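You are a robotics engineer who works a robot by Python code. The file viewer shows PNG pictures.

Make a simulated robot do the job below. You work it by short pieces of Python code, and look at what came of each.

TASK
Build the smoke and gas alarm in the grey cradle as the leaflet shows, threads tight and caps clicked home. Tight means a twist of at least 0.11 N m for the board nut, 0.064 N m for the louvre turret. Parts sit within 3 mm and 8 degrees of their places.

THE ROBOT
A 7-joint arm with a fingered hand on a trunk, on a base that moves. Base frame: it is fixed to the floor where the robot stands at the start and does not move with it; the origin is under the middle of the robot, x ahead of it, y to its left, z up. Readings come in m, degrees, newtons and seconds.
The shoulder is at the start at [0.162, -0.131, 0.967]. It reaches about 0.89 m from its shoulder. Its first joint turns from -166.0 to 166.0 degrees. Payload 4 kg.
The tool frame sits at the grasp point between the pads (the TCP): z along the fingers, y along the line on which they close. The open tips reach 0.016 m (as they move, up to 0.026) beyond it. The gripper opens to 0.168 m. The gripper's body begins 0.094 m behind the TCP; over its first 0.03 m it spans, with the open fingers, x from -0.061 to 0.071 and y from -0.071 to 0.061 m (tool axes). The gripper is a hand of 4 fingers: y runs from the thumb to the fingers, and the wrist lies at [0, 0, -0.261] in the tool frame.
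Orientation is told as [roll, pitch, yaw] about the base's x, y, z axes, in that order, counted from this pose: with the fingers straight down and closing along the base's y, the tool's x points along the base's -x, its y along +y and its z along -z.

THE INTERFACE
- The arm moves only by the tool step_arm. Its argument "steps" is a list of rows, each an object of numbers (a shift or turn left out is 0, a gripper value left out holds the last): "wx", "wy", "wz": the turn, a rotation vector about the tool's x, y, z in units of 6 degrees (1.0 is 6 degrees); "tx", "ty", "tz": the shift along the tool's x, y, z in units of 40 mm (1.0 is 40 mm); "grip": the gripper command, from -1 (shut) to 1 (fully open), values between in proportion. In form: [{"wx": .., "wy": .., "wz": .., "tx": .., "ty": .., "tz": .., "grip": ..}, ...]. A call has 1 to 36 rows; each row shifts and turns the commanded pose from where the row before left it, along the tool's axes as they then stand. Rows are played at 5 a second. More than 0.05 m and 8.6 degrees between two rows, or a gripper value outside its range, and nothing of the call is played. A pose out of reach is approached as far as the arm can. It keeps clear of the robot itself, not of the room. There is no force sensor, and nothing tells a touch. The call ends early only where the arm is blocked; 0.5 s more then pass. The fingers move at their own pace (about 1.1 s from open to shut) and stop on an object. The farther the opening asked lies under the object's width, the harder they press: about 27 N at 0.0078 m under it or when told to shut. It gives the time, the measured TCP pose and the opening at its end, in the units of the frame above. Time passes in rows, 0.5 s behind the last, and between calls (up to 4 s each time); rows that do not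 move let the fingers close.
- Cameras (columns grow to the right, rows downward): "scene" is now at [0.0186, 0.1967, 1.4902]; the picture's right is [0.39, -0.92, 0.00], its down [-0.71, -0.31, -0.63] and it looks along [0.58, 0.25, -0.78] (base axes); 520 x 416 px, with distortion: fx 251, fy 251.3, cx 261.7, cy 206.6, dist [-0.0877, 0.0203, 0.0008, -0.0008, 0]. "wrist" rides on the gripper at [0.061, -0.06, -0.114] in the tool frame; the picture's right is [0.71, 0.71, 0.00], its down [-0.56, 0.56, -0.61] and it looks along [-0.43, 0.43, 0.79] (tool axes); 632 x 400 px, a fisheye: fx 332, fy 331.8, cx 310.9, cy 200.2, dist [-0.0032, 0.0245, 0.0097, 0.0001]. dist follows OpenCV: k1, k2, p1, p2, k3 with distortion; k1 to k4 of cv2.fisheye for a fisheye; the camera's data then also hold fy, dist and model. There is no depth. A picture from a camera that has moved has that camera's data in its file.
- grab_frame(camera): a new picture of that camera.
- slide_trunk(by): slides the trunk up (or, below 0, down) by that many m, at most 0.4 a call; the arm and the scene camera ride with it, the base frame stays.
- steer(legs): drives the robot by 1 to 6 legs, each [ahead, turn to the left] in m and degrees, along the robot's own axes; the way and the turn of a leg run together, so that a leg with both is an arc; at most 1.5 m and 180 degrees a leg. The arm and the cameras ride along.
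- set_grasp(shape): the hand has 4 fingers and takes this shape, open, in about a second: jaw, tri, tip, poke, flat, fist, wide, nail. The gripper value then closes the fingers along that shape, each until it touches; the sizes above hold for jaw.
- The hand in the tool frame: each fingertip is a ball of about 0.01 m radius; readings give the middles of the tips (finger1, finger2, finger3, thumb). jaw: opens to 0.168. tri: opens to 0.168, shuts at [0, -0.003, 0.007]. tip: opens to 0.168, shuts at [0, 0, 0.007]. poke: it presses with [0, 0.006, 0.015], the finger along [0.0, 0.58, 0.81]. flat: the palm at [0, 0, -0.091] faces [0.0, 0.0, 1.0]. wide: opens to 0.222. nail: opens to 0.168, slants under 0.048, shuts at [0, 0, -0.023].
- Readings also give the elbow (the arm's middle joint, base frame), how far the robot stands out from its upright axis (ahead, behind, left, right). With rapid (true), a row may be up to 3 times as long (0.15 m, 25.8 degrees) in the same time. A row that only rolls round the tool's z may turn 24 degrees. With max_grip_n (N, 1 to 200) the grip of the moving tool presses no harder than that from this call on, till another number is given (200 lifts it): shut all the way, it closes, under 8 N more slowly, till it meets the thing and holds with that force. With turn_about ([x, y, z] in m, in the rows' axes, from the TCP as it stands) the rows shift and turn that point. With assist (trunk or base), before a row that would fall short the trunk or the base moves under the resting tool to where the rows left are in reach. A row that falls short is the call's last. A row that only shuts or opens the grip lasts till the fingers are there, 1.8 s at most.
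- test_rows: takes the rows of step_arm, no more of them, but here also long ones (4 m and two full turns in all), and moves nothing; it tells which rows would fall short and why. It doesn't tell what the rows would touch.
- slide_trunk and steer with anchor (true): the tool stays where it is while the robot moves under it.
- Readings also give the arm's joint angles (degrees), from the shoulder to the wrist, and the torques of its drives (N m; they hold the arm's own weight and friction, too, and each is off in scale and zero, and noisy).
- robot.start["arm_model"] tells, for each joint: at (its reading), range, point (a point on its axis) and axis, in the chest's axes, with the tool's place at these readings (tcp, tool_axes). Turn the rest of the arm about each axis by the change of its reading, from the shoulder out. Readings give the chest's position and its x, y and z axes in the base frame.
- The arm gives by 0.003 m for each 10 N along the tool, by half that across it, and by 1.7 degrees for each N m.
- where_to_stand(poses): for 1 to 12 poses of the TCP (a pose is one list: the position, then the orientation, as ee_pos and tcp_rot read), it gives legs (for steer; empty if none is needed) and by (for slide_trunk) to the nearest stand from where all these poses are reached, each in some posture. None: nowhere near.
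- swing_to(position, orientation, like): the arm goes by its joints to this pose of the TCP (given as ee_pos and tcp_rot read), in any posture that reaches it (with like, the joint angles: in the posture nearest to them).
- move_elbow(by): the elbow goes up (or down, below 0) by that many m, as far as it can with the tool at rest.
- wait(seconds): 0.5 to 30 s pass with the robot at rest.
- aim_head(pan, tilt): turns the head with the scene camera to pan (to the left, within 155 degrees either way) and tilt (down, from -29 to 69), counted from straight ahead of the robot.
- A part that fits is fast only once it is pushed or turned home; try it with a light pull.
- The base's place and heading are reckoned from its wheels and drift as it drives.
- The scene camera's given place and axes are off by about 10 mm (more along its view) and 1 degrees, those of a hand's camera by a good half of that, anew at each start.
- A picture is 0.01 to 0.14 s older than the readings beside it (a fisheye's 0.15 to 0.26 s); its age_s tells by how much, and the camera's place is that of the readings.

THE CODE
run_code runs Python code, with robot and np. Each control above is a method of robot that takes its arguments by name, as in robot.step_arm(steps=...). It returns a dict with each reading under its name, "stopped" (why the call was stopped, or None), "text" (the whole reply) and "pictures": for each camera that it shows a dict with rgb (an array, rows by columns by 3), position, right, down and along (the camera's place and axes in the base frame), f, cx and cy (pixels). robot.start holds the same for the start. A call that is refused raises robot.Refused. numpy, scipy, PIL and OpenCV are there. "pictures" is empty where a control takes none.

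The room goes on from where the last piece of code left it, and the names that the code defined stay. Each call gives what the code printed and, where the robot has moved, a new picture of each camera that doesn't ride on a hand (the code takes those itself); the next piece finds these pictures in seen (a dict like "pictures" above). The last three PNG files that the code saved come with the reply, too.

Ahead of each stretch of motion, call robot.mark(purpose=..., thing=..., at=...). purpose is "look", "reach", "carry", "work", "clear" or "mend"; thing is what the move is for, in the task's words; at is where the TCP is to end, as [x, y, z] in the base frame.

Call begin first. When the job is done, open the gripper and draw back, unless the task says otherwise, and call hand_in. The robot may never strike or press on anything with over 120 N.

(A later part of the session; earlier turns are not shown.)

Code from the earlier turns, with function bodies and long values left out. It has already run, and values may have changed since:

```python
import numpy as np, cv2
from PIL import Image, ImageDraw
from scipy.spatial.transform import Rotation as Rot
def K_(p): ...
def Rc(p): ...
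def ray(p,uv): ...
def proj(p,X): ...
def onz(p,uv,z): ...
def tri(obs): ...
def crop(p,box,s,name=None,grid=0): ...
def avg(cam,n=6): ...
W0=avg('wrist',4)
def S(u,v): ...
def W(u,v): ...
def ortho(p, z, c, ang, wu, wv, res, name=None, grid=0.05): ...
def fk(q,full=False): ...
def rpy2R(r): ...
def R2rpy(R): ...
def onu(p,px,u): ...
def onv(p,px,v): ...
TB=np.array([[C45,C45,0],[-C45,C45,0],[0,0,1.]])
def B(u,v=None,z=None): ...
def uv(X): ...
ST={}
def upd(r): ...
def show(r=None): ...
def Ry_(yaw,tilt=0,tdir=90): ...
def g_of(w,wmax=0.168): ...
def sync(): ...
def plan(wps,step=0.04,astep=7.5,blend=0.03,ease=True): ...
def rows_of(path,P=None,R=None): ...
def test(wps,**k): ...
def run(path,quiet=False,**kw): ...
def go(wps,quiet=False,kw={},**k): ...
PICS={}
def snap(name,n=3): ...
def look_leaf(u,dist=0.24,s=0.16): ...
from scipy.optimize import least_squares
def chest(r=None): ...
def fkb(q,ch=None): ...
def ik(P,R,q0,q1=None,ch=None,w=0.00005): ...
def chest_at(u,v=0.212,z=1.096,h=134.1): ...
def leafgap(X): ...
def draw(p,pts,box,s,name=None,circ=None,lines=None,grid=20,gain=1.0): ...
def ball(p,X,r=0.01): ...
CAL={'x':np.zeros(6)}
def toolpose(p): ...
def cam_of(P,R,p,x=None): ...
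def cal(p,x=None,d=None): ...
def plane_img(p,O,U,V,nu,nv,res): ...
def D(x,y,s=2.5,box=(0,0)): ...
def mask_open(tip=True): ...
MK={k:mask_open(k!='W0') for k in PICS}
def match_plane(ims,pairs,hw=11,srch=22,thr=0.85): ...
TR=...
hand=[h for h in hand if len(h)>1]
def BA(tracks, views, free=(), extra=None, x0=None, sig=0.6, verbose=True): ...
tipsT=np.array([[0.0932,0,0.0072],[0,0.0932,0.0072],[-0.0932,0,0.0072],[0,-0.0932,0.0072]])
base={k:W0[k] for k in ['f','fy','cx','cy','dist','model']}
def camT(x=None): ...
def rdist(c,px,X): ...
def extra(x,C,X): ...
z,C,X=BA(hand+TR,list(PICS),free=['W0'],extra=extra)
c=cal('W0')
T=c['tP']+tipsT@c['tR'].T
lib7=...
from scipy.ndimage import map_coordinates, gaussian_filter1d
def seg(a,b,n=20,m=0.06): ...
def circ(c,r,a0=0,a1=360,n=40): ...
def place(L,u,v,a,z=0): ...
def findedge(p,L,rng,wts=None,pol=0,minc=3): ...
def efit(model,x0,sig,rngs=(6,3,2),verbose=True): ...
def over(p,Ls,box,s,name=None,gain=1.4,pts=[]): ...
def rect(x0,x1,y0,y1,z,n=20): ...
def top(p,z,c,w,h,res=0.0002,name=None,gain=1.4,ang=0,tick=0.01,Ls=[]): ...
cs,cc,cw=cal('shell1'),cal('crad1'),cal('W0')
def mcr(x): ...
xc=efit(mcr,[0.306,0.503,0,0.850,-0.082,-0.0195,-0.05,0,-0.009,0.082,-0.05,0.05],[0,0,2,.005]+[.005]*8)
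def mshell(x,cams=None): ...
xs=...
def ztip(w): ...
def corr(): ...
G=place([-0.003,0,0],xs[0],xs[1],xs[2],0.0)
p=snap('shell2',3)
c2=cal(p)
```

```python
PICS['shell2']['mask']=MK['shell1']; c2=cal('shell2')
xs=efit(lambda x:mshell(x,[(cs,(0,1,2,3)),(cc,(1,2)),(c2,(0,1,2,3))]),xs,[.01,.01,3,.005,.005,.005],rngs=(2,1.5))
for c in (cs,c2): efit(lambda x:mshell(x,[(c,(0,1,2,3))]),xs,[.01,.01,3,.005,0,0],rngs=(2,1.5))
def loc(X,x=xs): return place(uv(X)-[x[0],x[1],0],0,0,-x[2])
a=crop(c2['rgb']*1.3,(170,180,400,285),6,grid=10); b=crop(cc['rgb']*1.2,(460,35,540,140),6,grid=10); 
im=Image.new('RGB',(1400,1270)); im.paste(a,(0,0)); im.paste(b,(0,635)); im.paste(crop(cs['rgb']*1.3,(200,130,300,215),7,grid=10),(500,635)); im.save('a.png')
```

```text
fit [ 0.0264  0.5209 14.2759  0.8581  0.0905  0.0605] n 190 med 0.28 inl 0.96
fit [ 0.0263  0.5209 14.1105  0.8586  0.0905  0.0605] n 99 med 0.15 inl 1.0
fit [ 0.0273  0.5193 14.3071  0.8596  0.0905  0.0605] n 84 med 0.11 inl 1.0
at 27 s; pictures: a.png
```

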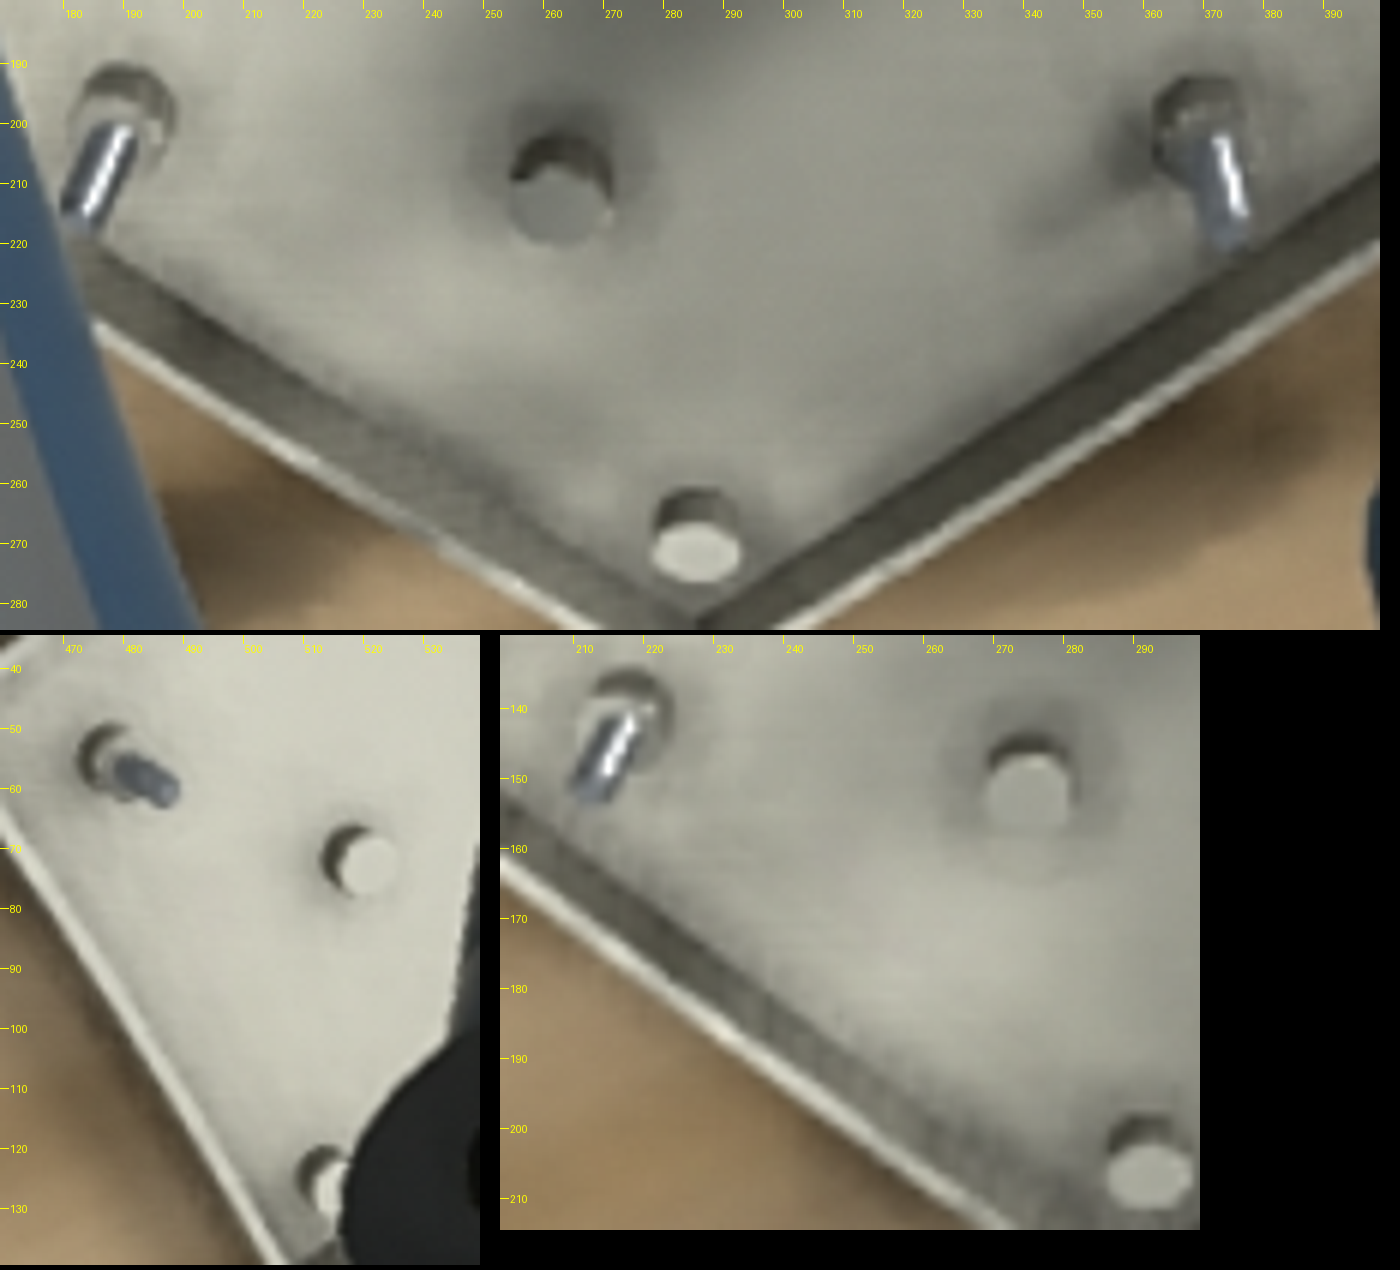

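```python
def relcam(c,u,v,a,z):
    # camera re-expressed so that the body frame (u,v,a,z) becomes the bench frame's origin
    M=TB@Rot.from_euler('z',-a,degrees=True).as_matrix()@TB.T;q=dict(c)
    q['position']=M@(c['position']-B(u,v,z))
    for k in ('right','down','along'): q[k]=M@c[k]
    return q
HX,HY=0.0905,0.0605
r1=relcam(cs,0.0263,0.5209,14.1105,0.8586); r2=relcam(c2,0.0273,0.5193,14.3071,0.8596); r3=relcam(cc,0.0263,0.5209,14.18,0.8584)
d2=lambda x,y:D(x,y,6,(170,180)); d3=lambda x,y:D(x,y-635,6,(460,35)); d1=lambda x,y:D(x-500,y-635,7,(200,130)); d1b=lambda x,y:D(x,y,4.7,(160,0))
for n,obs in dict(studFRtop=[(r1,d1(591,789)),(r2,d2(80,225)),(r3,d3(164,792))],studFRbase=[(r1,d1(622,727)),(r2,d2(115,137)),(r3,d3(127,769))],post=[(r1,d1(1028,790)),(r2,d2(558,205)),(r3,d3(369,865))],postBR=[(r1,d1(1149,1177)),(r2,d2(696,552))],studBLtop=[(r1,d1b(952,718)),(r2,d2(1226,236))],studBLbase=[(r1,d1b(942,678)),(r2,d2(1208,147))]).items():
    X,e=tri(obs);print(n,uv(X),e)
top(r2,-0.0045,(0,0),0.2,0.14,0.00014,'a.png',gain=1.3)
```

```text
studFRtop [ 0.0698 -0.0344  0.0067] [0.0001, 0.0004, 0.0005]
studFRbase [ 0.0693 -0.0343 -0.0054] [0.0002, 0.0002, 0.0001]
post [ 0.045   0.0016 -0.0047] [0.0001, 0.0001, 0.0001]
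postBR [ 0.0744  0.0462 -0.0053] [0.0002, 0.0002]
studBLtop [-0.0031  0.0396  0.0087] [0.0001, 0.0001]
studBLbase [-0.0031  0.0401 -0.0043] [0.0, 0.0]
at 27 s; pictures: a.png
```

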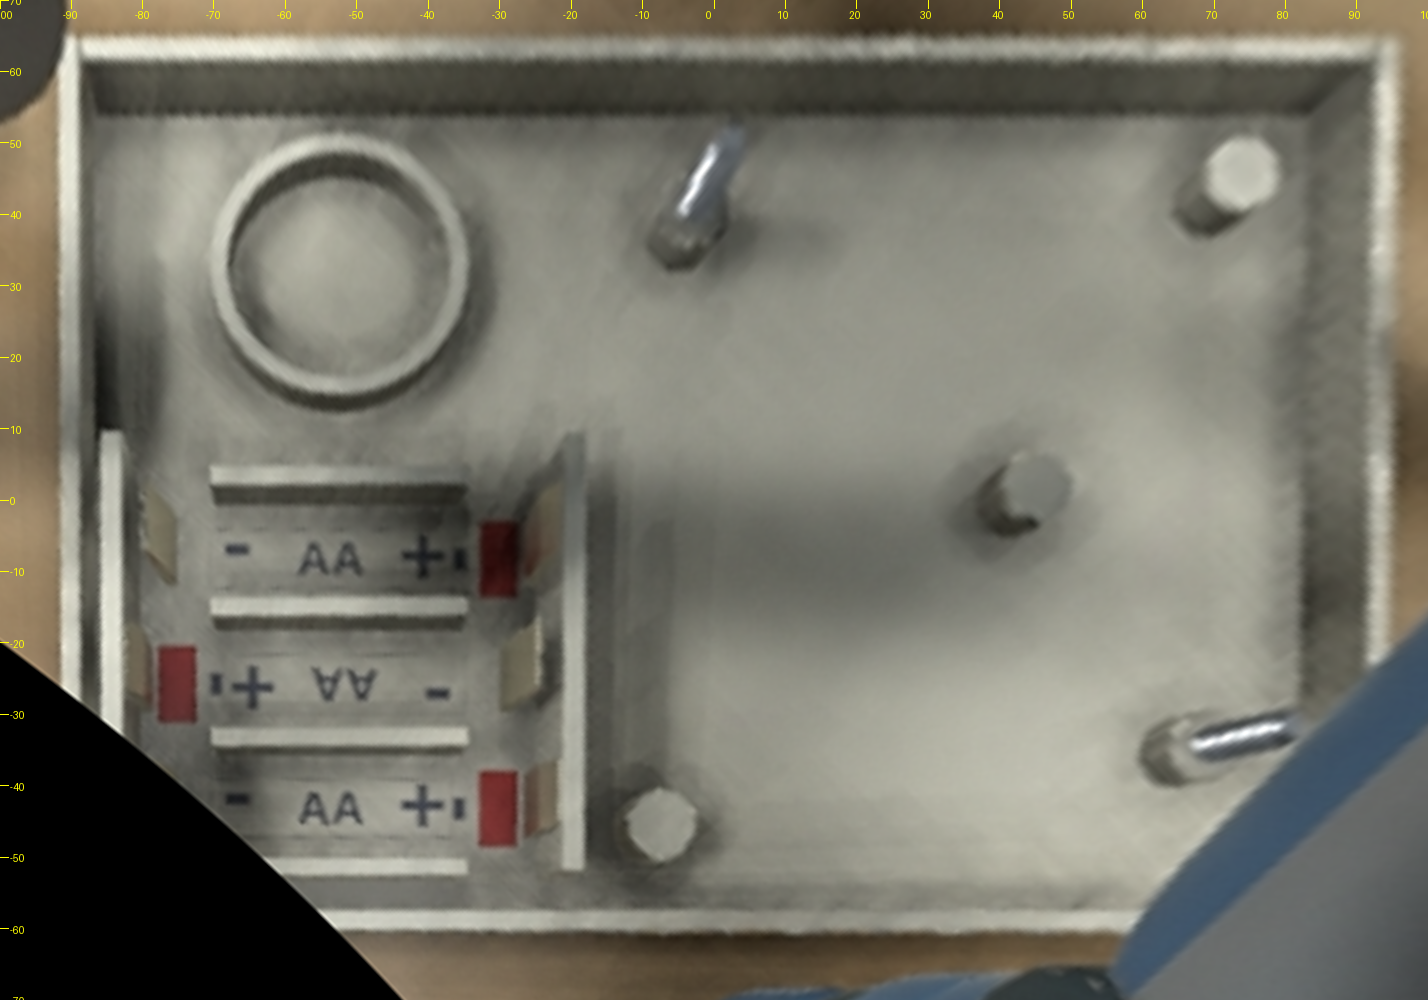

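```python
G=place([-0.003,0,0],0.0268,0.5201,14.2,0.0)
go(dict(P=B(G[0],G[1],0.8655)+corr()*[1,1,0.7],g=g_of(0.146),step=0.012))
print(ST['r']['fingertips'])
def grip(g,n=None,rows=1):
    kw={} if n is None else dict(max_grip_n=n)
    r=upd(robot.step_arm(steps=[dict(grip=float(g))]*rows,**kw));ST['g']=g;show();print('  tips',r['fingertips']);return r
p=snap('shell3',3); c3=cal(p)
x3=efit(lambda x:mshell(x,[(c3,(0,1,2,3))]),xs,[.01,.01,3,.005,0,0],rngs=(2.5,1.5))
over(c3,[L for c,L,o in mshell(x3,[(c3,(0,1,2,3))])],(0,0,632,400),2.5,'a.png')
```

```text
t 27.9 uvz [0.0251 0.5189 0.8646] rot [0.0, -0.1, -31.1] w 0.146 tip stop None
  q [10.3, 68.3, 14.1, 131.7, 0.1, 34.2, -3.6] tq [0.55, -0.29, -9.38, -3.6, 0.0, 0.04, -0.03] chestz 1.0971 base [0.299  0.2005] 134.1
  err uvz mm [ 0.4  0.3 -0.1] deg [ 0.02 -0.1  -0.08]
[[0.1241, 0.0002, -0.0129], [0.0003, 0.0819, 0.0071], [-0.1237, -0.0007, -0.0131], [-0.0003, -0.0831, 0.0061]]
fit [ 0.0284  0.519  14.1336  0.8589  0.0905  0.0605] n 87 med 0.12 inl 0.99
at 28 s; pictures: scene, a.png
```

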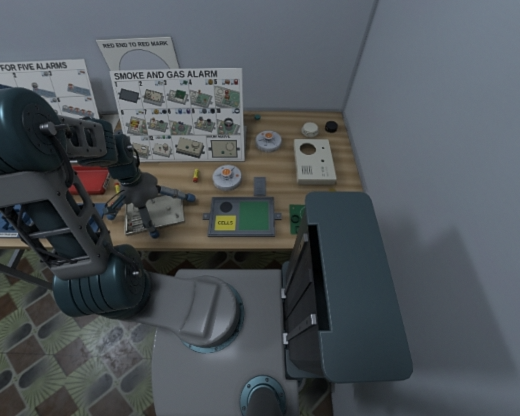

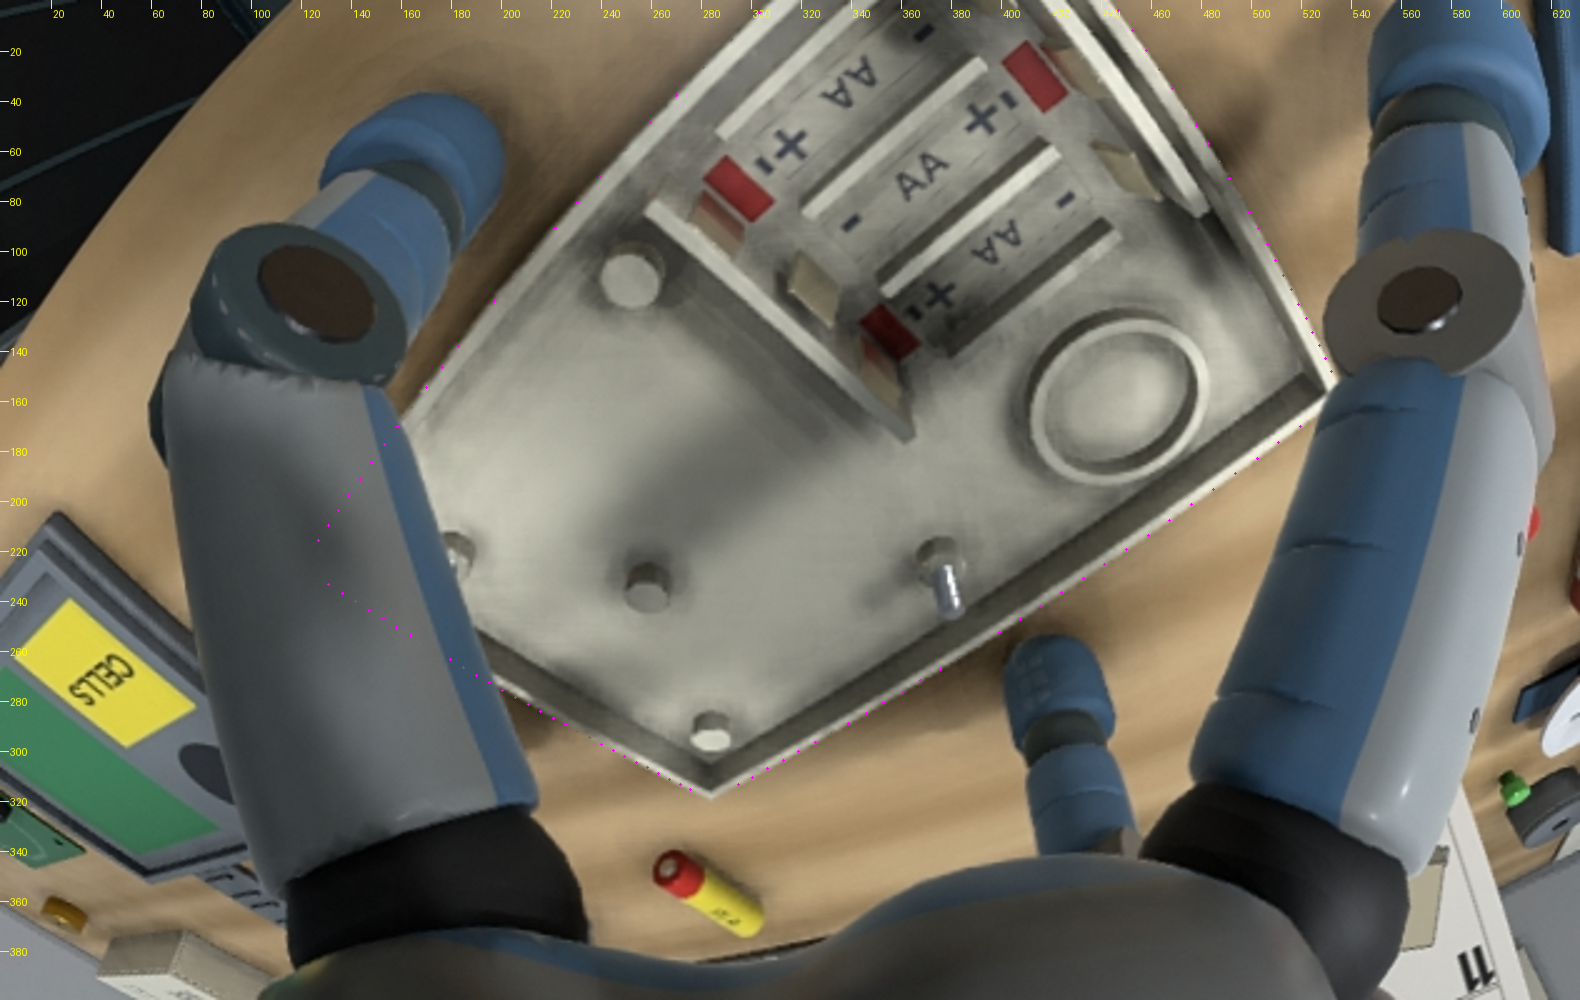

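```python
go(dict(P=ST['cP']+[0,0,-0.001],g=g_of(0.134)),quiet=True)
grip(-1,18)
robot.mark(purpose='carry',thing='base shell',at=list(B(0.304,0.503,0.869)))
go(dict(P=ST['cP']+[0,0,0.035],step=0.015))
p=snap('shell4',3); c4=cal(p)
x4=efit(lambda x:mshell(x,[(c4,(0,1,2,3))]),x3+[0,0,0,0.035,0,0],[.01,.01,3,.005,0,0],rngs=(5,2.5,1.5))
over(c4,[L for c,L,o in mshell(x4,[(c4,(0,1,2,3))])],(0,0,632,400),2.5,'a.png')
```

```text
err uvz mm [-0.1  1.3  3.6] deg [ 0.12 -0.07  0.12]
t 30.0 uvz [0.0247 0.5194 0.8669] rot [0.2, -0.1, -30.9] w 0.1133 tip stop None
  q [10.3, 68.3, 13.8, 131.8, 0.1, 34.2, -3.6] tq [-0.1, 0.07, -8.35, -2.71, -0.05, -0.08, 0.0] chestz 1.0971 base [0.299  0.2005] 134.1
  tips [[0.1041, -0.0006, 0.0025], [-0.0001, 0.0679, 0.0067], [-0.1039, 0.0005, 0.0028], [0.0002, -0.0659, 0.0059]]
t 31.2 uvz [0.0235 0.5199 0.8997] rot [0.1, -0.1, -30.9] w 0.1132 tip stop None
  q [10.2, 68.1, 8.3, 130.3, 0.1, 41.4, -3.4] tq [0.72, -0.4, -9.5, -4.57, 0.06, 0.13, 0.01] chestz 1.097 base [0.299  0.2005] 134.1
  err uvz mm [-1.2  1.3  1. ] deg [ 0.12 -0.07  0.12]
fit [ 0.026   0.5229 14.5818  0.8933  0.0905  0.0605] n 60 med 0.14 inl 0.87
at 31 s; pictures: scene, a.png
```

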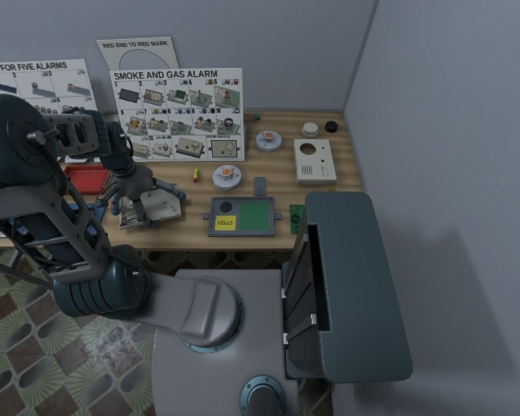

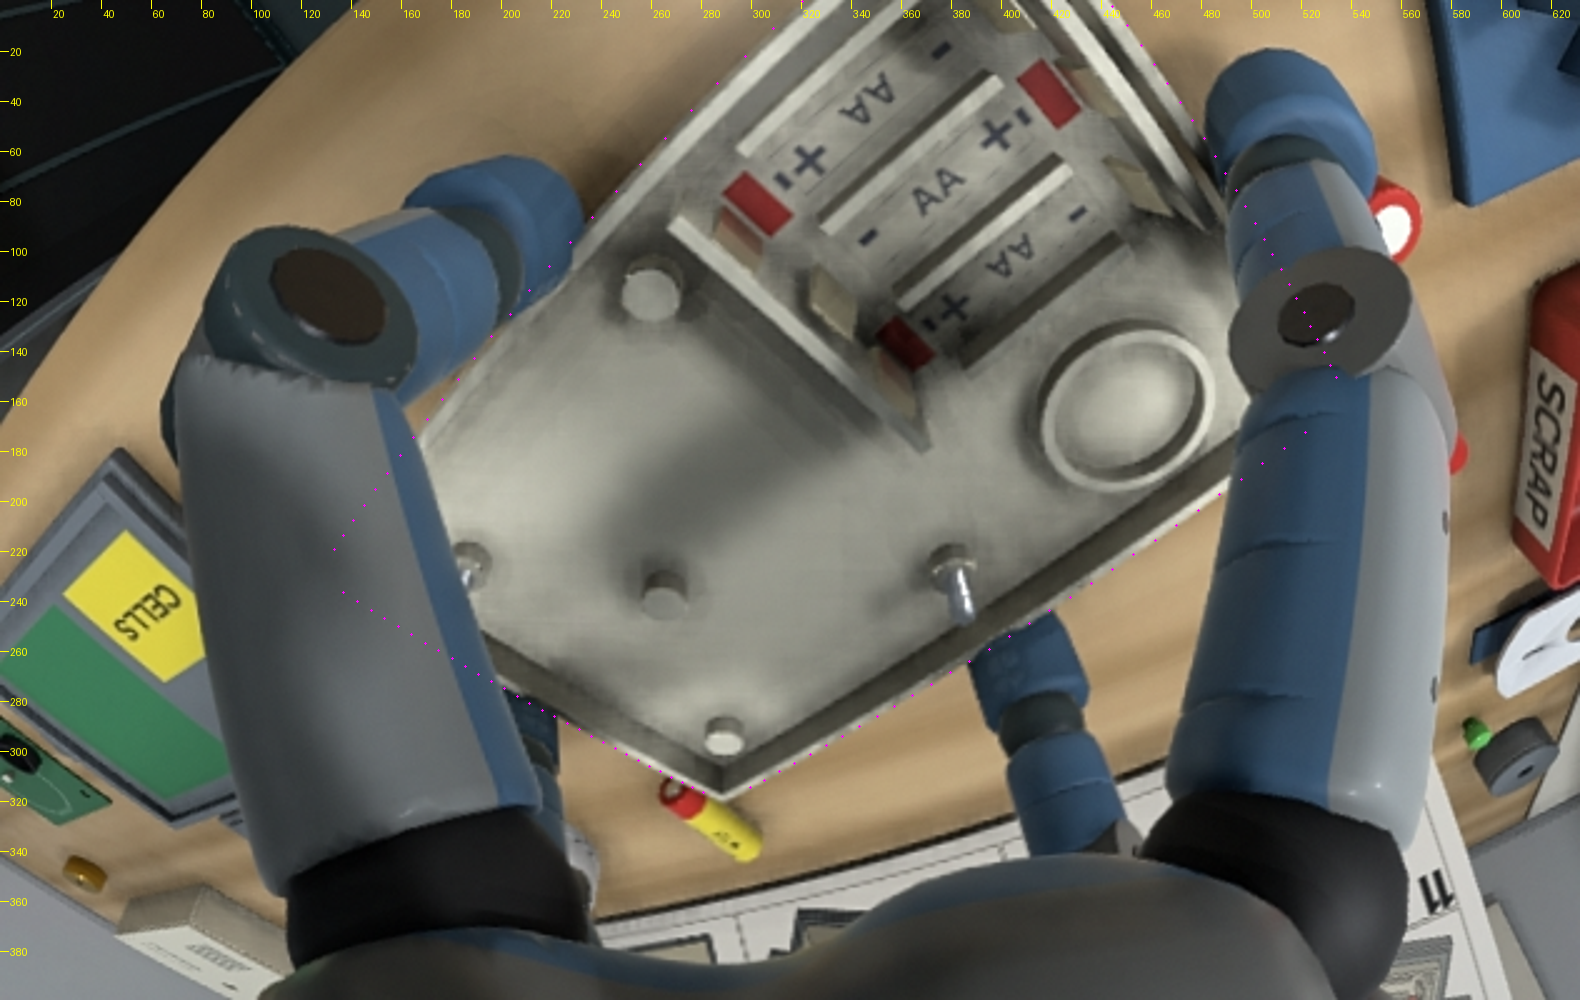

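```python
def pose6(L,x):
    return np.array(L,float)@Rot.from_euler('xyz',[x[4],x[5],x[2]],degrees=True).as_matrix().T+[x[0],x[1],x[3]]
def polymask(pl,s=2.5):
    m=np.full((400,632),255,np.uint8)
    for a in pl: cv2.fillPoly(m,[(np.array(a)/s).astype(np.int32)],0)
    return m
MH=polymask([[(150,250),(400,140),(560,150),(595,230),(560,290),(420,400),(500,680),(570,690),(600,1000),(200,1000)],[(1195,60),(1390,30),(1460,1000),(1160,1000),(1225,480),(1245,400),(1215,330),(1215,160)]])
def shell_model(c,x,inner=True):
    o=dict(wts=[-0.8,0,1.0]); out=[(c,pose6(L,x),o) for L in rect(-HX,HX,-HY,HY,0,40)]
    if inner:
        out+=[(c,pose6(seg((-0.085,HY-.003,0),(0.085,HY-.003,0),30),x),dict(pol=0,wts=[.33]*3)),(c,pose6(seg((HX-.003,-0.05,0),(HX-.003,0.055,0),30),x),dict(wts=[.33]*3))]
    return out
c4['mask']=MH
x4=efit(lambda x:shell_model(c4,x,False),list(x4[:4])+[0,0],[.01,.01,3,.005,3,3],rngs=(3,2,1.5))
over(c4,[L for c,L,o in shell_model(c4,x4,False)],(140,0,540,330),3.5,'a.png')
def inhand(c,x):
    Rb=TB@Rot.from_euler('xyz',[x[4],x[5],x[2]],degrees=True).as_matrix();Pb=B(x[0],x[1],x[3])
    return c['tR'].T@(Pb-c['tP']),c['tR'].T@Rb
hP,hR=inhand(c4,x4); print(hP,hR)
```

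```text
fit [ 0.0254  0.5236 13.9852  0.8921  0.4378 -0.593 ] n 72 med 0.09 inl 0.97
[-0.0026  0.0033  0.0073] [[-1.     -0.001   0.0081]
 [-0.0011  1.     -0.0063]
 [-0.0081 -0.0063 -0.9999]]
at 31 s; pictures: a.png
```

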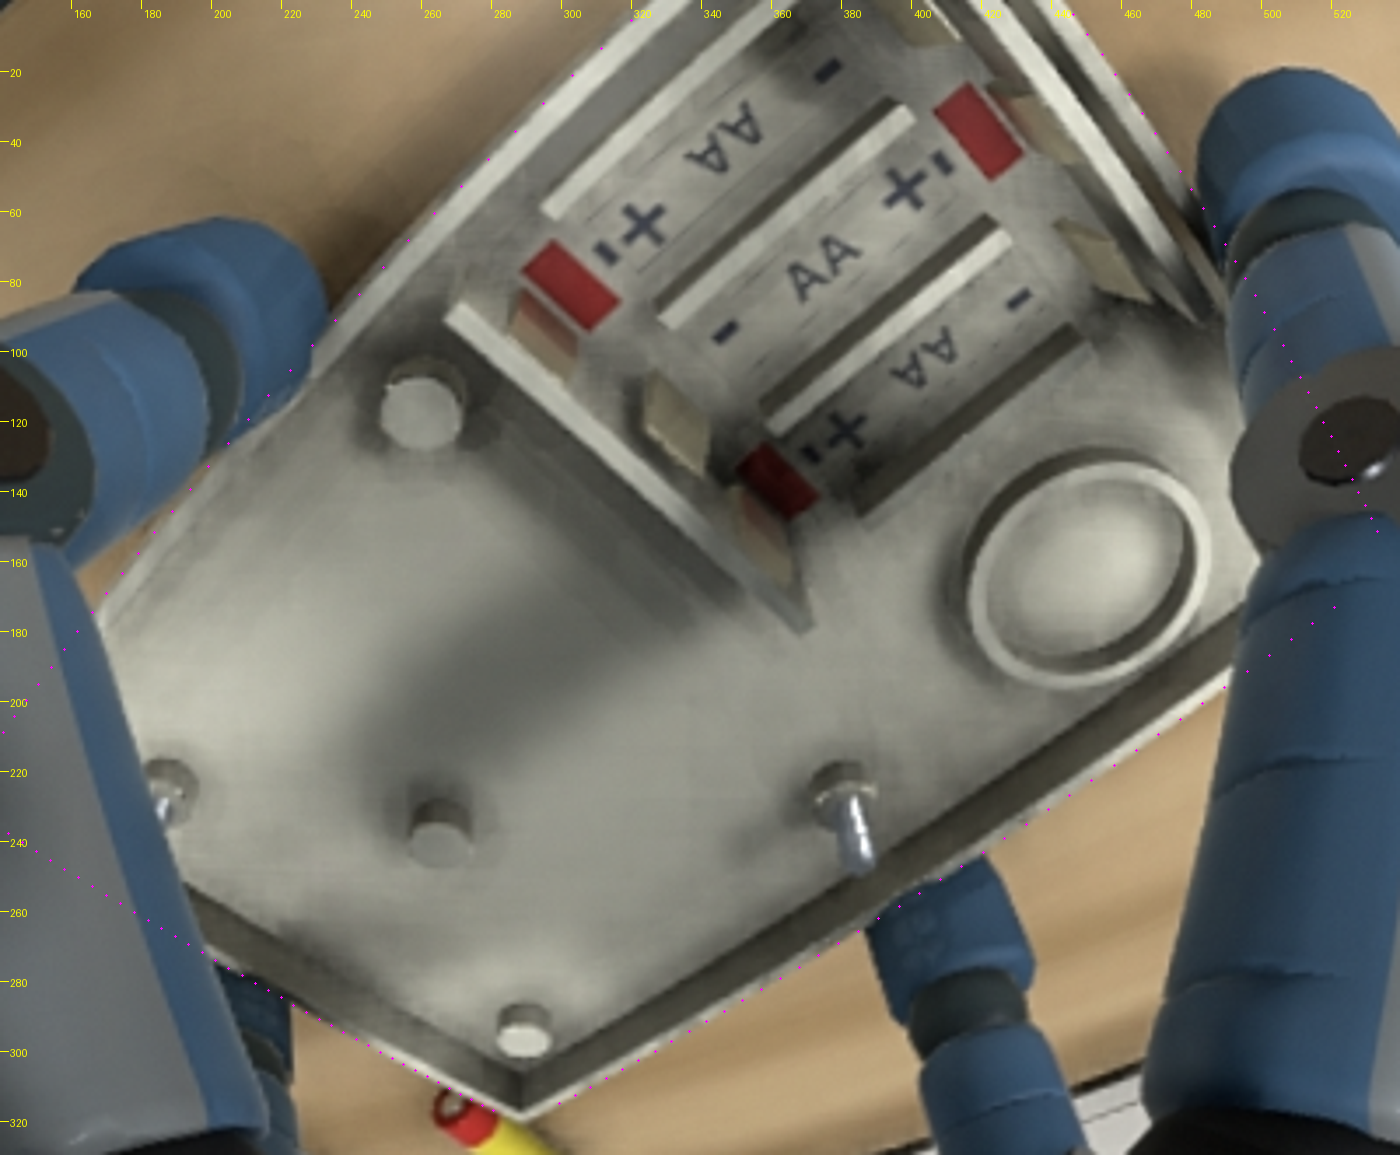

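```python
im=Image.new('RGB',(1500,1000))
im.paste(top(cc,0.8555,(0.215,0.503),0.075,0.15,0.00015,gain=2.2),(0,0)); im.paste(top(cc,0.8555,(0.385,0.503),0.075,0.15,0.00015,gain=2.2),(500,0)); im.paste(top(c2,0.8555,(0.235,0.503),0.075,0.15,0.00015,gain=2.2),(1000,0)); im.save('a.png')
def toolfor(Pb,ab,hP,hR,level=True):
    Rb=TB@Rot.from_euler('z',ab,degrees=True).as_matrix();R=Rb@hR.T
    return B(Pb)-R@hP,R
CR=np.array([0.3067,0.5033,-0.98])
Pt,Rt=toolfor([CR[0],CR[1],0.8504+0.013+0.018],CR[2],hP,hR); print(uv(Pt),R2rpy(Rt))
Rt=Ry_(R2rpy(Rt)[2])
go([dict(P=B(0.10,0.51,0.905)),dict(P=B(0.28,0.50,0.90),R=Rt),dict(P=Pt,step=0.025)])
p=snap('shell5',3); p['mask']=MH; c5=cal(p)
x5=efit(lambda x:shell_model(c5,x,False),[CR[0],CR[1],CR[2],0.8814,0,0],[.01,.01,3,.005,3,3],rngs=(6,3,2,1.5))
print(inhand(c5,x5))
over(c5,[place(L,*CR,0.8555) for L in rect(-0.093,0.093,-0.063,0.063,0,40)+rect(-0.099,0.099,-0.069,0.069,0,40)],(0,0,632,400),2.5,'b.png')
```

```text
[0.3041 0.5001 0.8888] [ -0.3601   0.4642 -45.9198]
t 33.7 uvz [0.3037 0.5004 0.888 ] rot [0.0, 0.0, -45.7] w 0.1129 tip stop None
  q [33.3, 100.5, 9.8, 131.4, -0.1, 38.8, -43.8] tq [-0.34, -0.37, -10.12, -4.02, 0.15, 0.01, 0.03] chestz 1.0969 base [0.299  0.2005] 134.1
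  err uvz mm [-0.4  0.3 -0.8] deg [0.   0.   0.22]
fit [ 0.3068  0.5032 -0.6226  0.8813 -0.2429 -0.2052] n 51 med 0.08 inl 0.96
(array([-0.003 ,  0.0035,  0.0067]), array([[-1.    ,  0.0037,  0.0039],
       [ 0.0037,  1.    ,  0.0045],
       [-0.0039,  0.0045, -1.    ]]))
at 34 s; pictures: scene, a.png, b.png
```

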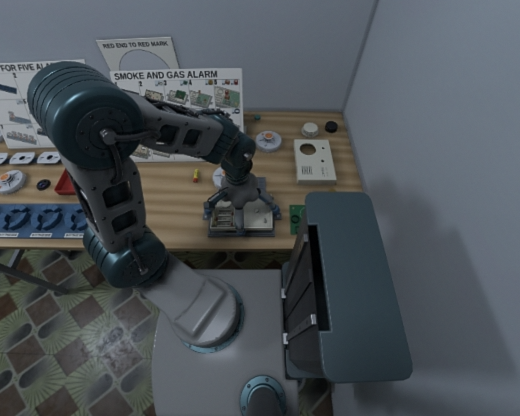

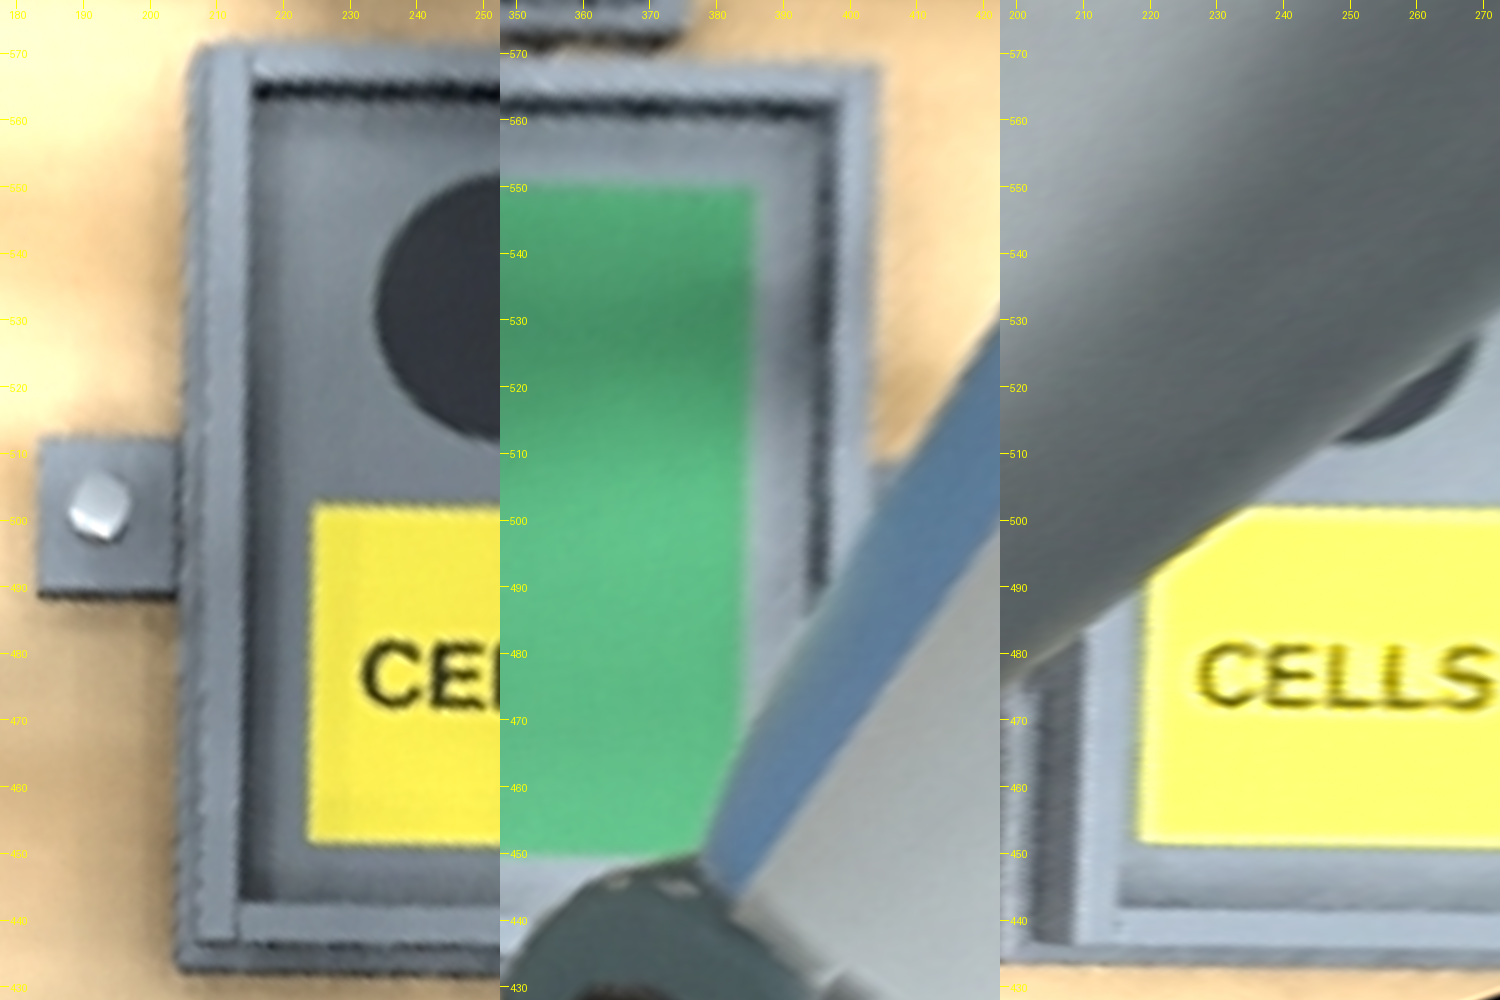

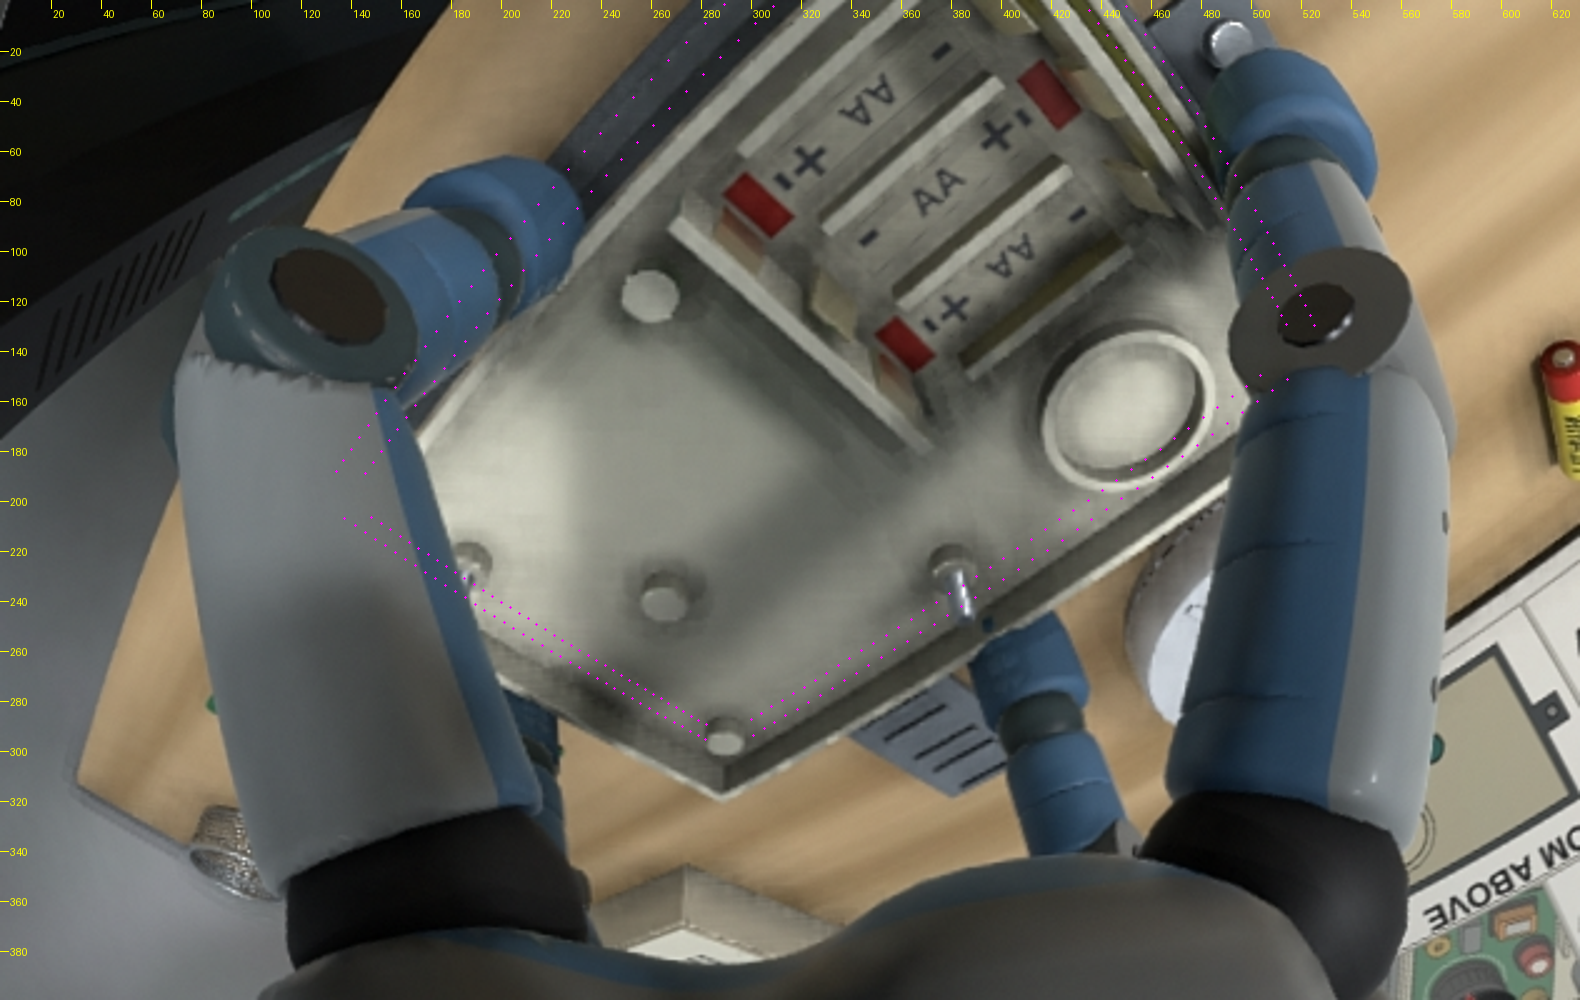

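```python
im=Image.new('RGB',(1500,1100))
for i,c in enumerate((cc,c5)):
    im.paste(top(c,0.852,(0.200,0.503),0.05,0.055,0.0001,gain=2,tick=.005),(0,550*i)); im.paste(top(c,0.855,(0.275,0.44),0.05,0.055,0.0001,gain=2.5,tick=.005),(500,550*i)); im.paste(top(c,0.848,(0.36,0.64),0.075,0.0825,0.00015,gain=1.5),(1000,550*i))
im.save('a.png')
```

```text
at 34 s; pictures: a.png
```

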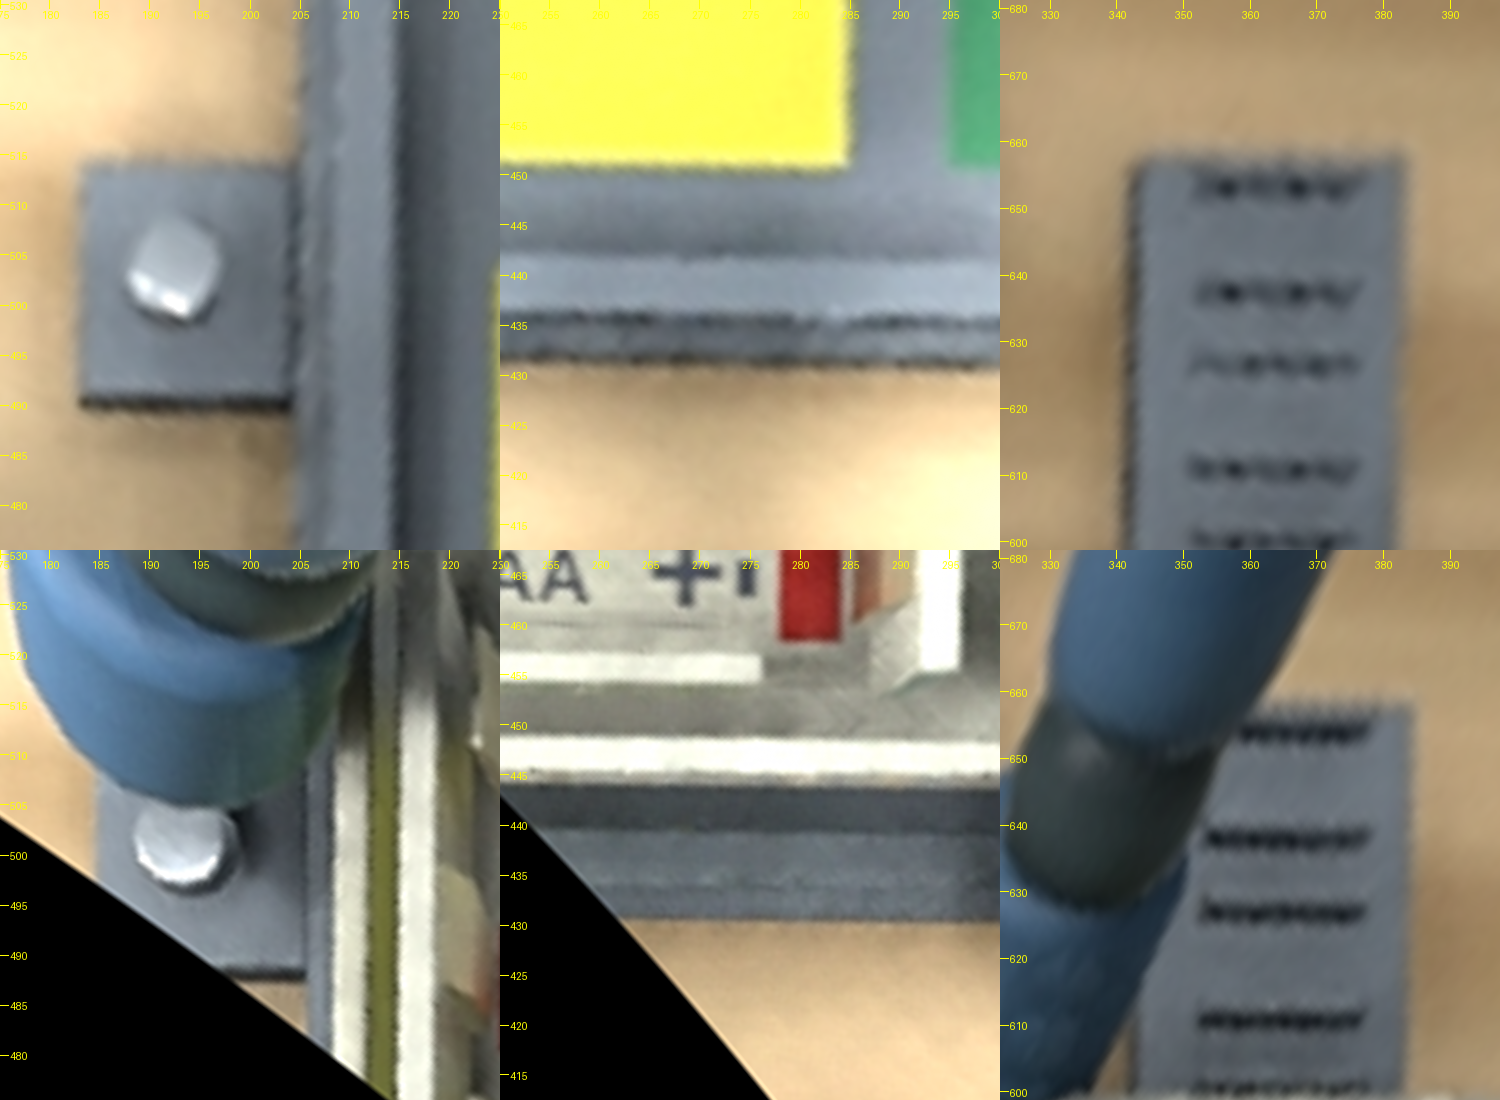

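```python
P=ST['cP']+B(0,-0.0025,0)
go([dict(P=P+[0,0,-0.009],step=0.01),dict(P=P+[0,0,-0.0172],step=0.005)])
p=snap('shell6',3); p['mask']=MH; c6=cal(p)
x6=efit(lambda x:shell_model(c6,x,False),[0.3068,0.5007,-0.7,0.864,0,0],[.01,.01,3,.005,3,3],rngs=(4,2,1.5))
print(inhand(c6,x6))
crop(c6['rgb']*1.5,(0,0,632,400),2.5,'a.png')
top(c6,0.855,(0.275,0.44),0.05,0.055,0.0001,'b.png',gain=2.5,tick=.005)
```

```text
t 34.9 uvz [0.3062 0.4993 0.8775] rot [0.3, -0.2, -45.8] w 0.112 tip stop None
  q [33.2, 100.9, 11.4, 132.3, -0.2, 36.0, -44.0] tq [0.4, -0.15, -4.17, -0.67, 0.41, 0.11, 0.02] chestz 1.098 base [0.299  0.2005] 134.1
  err uvz mm [2.1 1.7 5.9] deg [ 0.3  -0.2   0.12]
fit [ 0.3088  0.4989 -0.566   0.8634  0.0696  0.8715] n 21 med 0.16 inl 1.0
(array([-0.0035, -0.    ,  0.015 ]), array([[-0.9998,  0.005 , -0.0184],
       [ 0.0049,  1.    ,  0.0045],
       [ 0.0184,  0.0044, -0.9998]]))
at 35 s; pictures: scene, a.png, b.png
```

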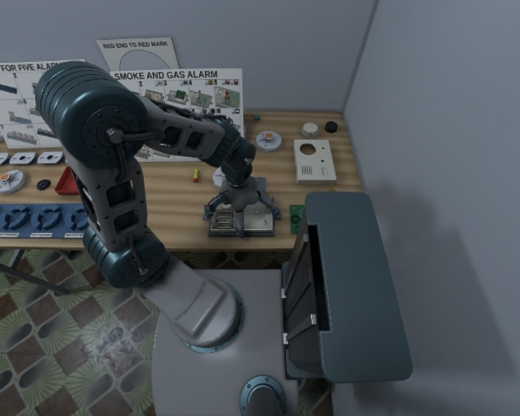

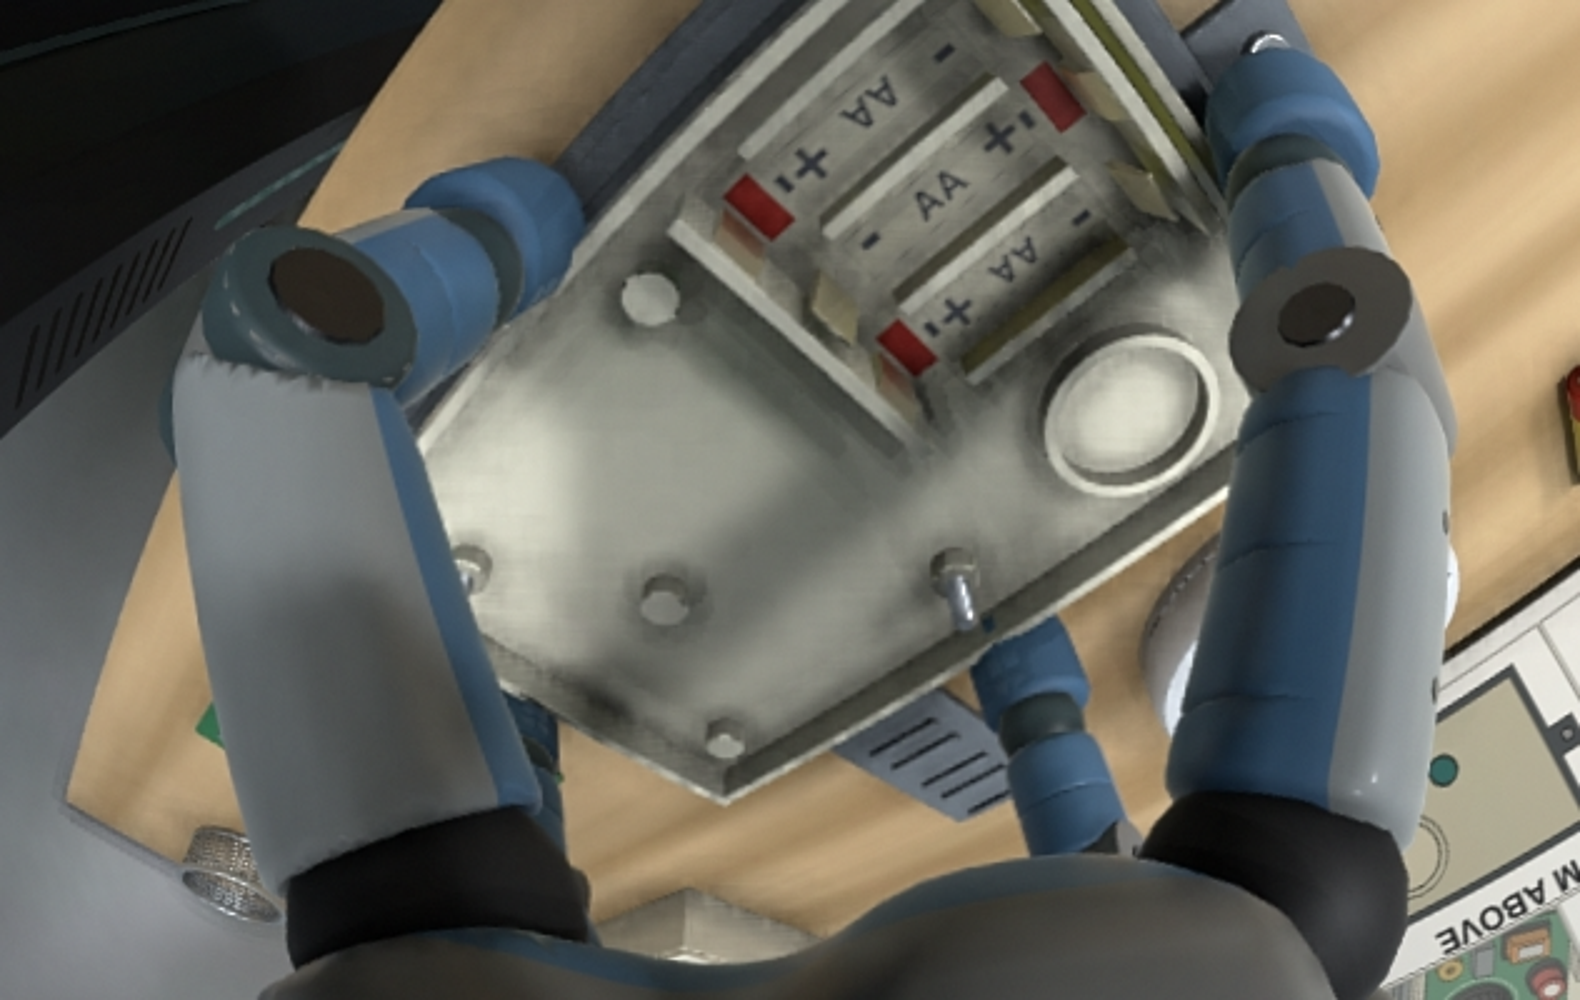

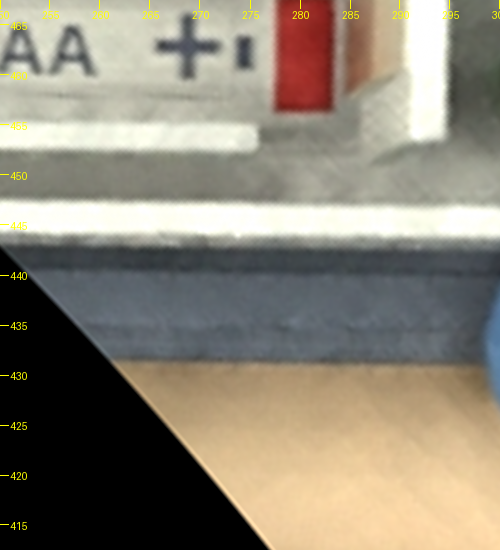

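```python
x6=efit(lambda x:shell_model(c6,x,False),[0.3092,0.5025,-0.7,0.871,0,0],[.01,.01,3,.005,3,3],rngs=(4,2,1.5))
print(inhand(c6,x6), ST['r']['fingertips'], uv(c6['position']))
im=Image.new('RGB',(1500,800))
im.paste(top(c6,0.8555,(0.208,0.495),0.05,0.08,0.0001,gain=2,tick=.005),(0,0)); im.paste(top(c5,0.8555,(0.208,0.495),0.05,0.08,0.0001,gain=2,tick=.005),(500,0));im.paste(top(cc,0.8555,(0.208,0.495),0.05,0.08,0.0001,gain=2,tick=.005),(1000,0)); im.save('a.png')
```

```text
fit [ 0.3113  0.5006 -0.5997  0.873   0.4164  1.4623] n 54 med 0.2 inl 0.96
(array([-0.006 ,  0.0018,  0.0055]), array([[-0.9996,  0.0042, -0.0288],
       [ 0.0043,  1.    , -0.0015],
       [ 0.0288, -0.0016, -0.9996]])) [[0.1003, 0.0002, 0.0039], [-0.0001, 0.0679, 0.0067], [-0.0987, -0.0002, 0.0037], [0.0002, -0.0659, 0.0059]] [0.2477 0.4315 0.9905]
at 35 s; pictures: a.png
```

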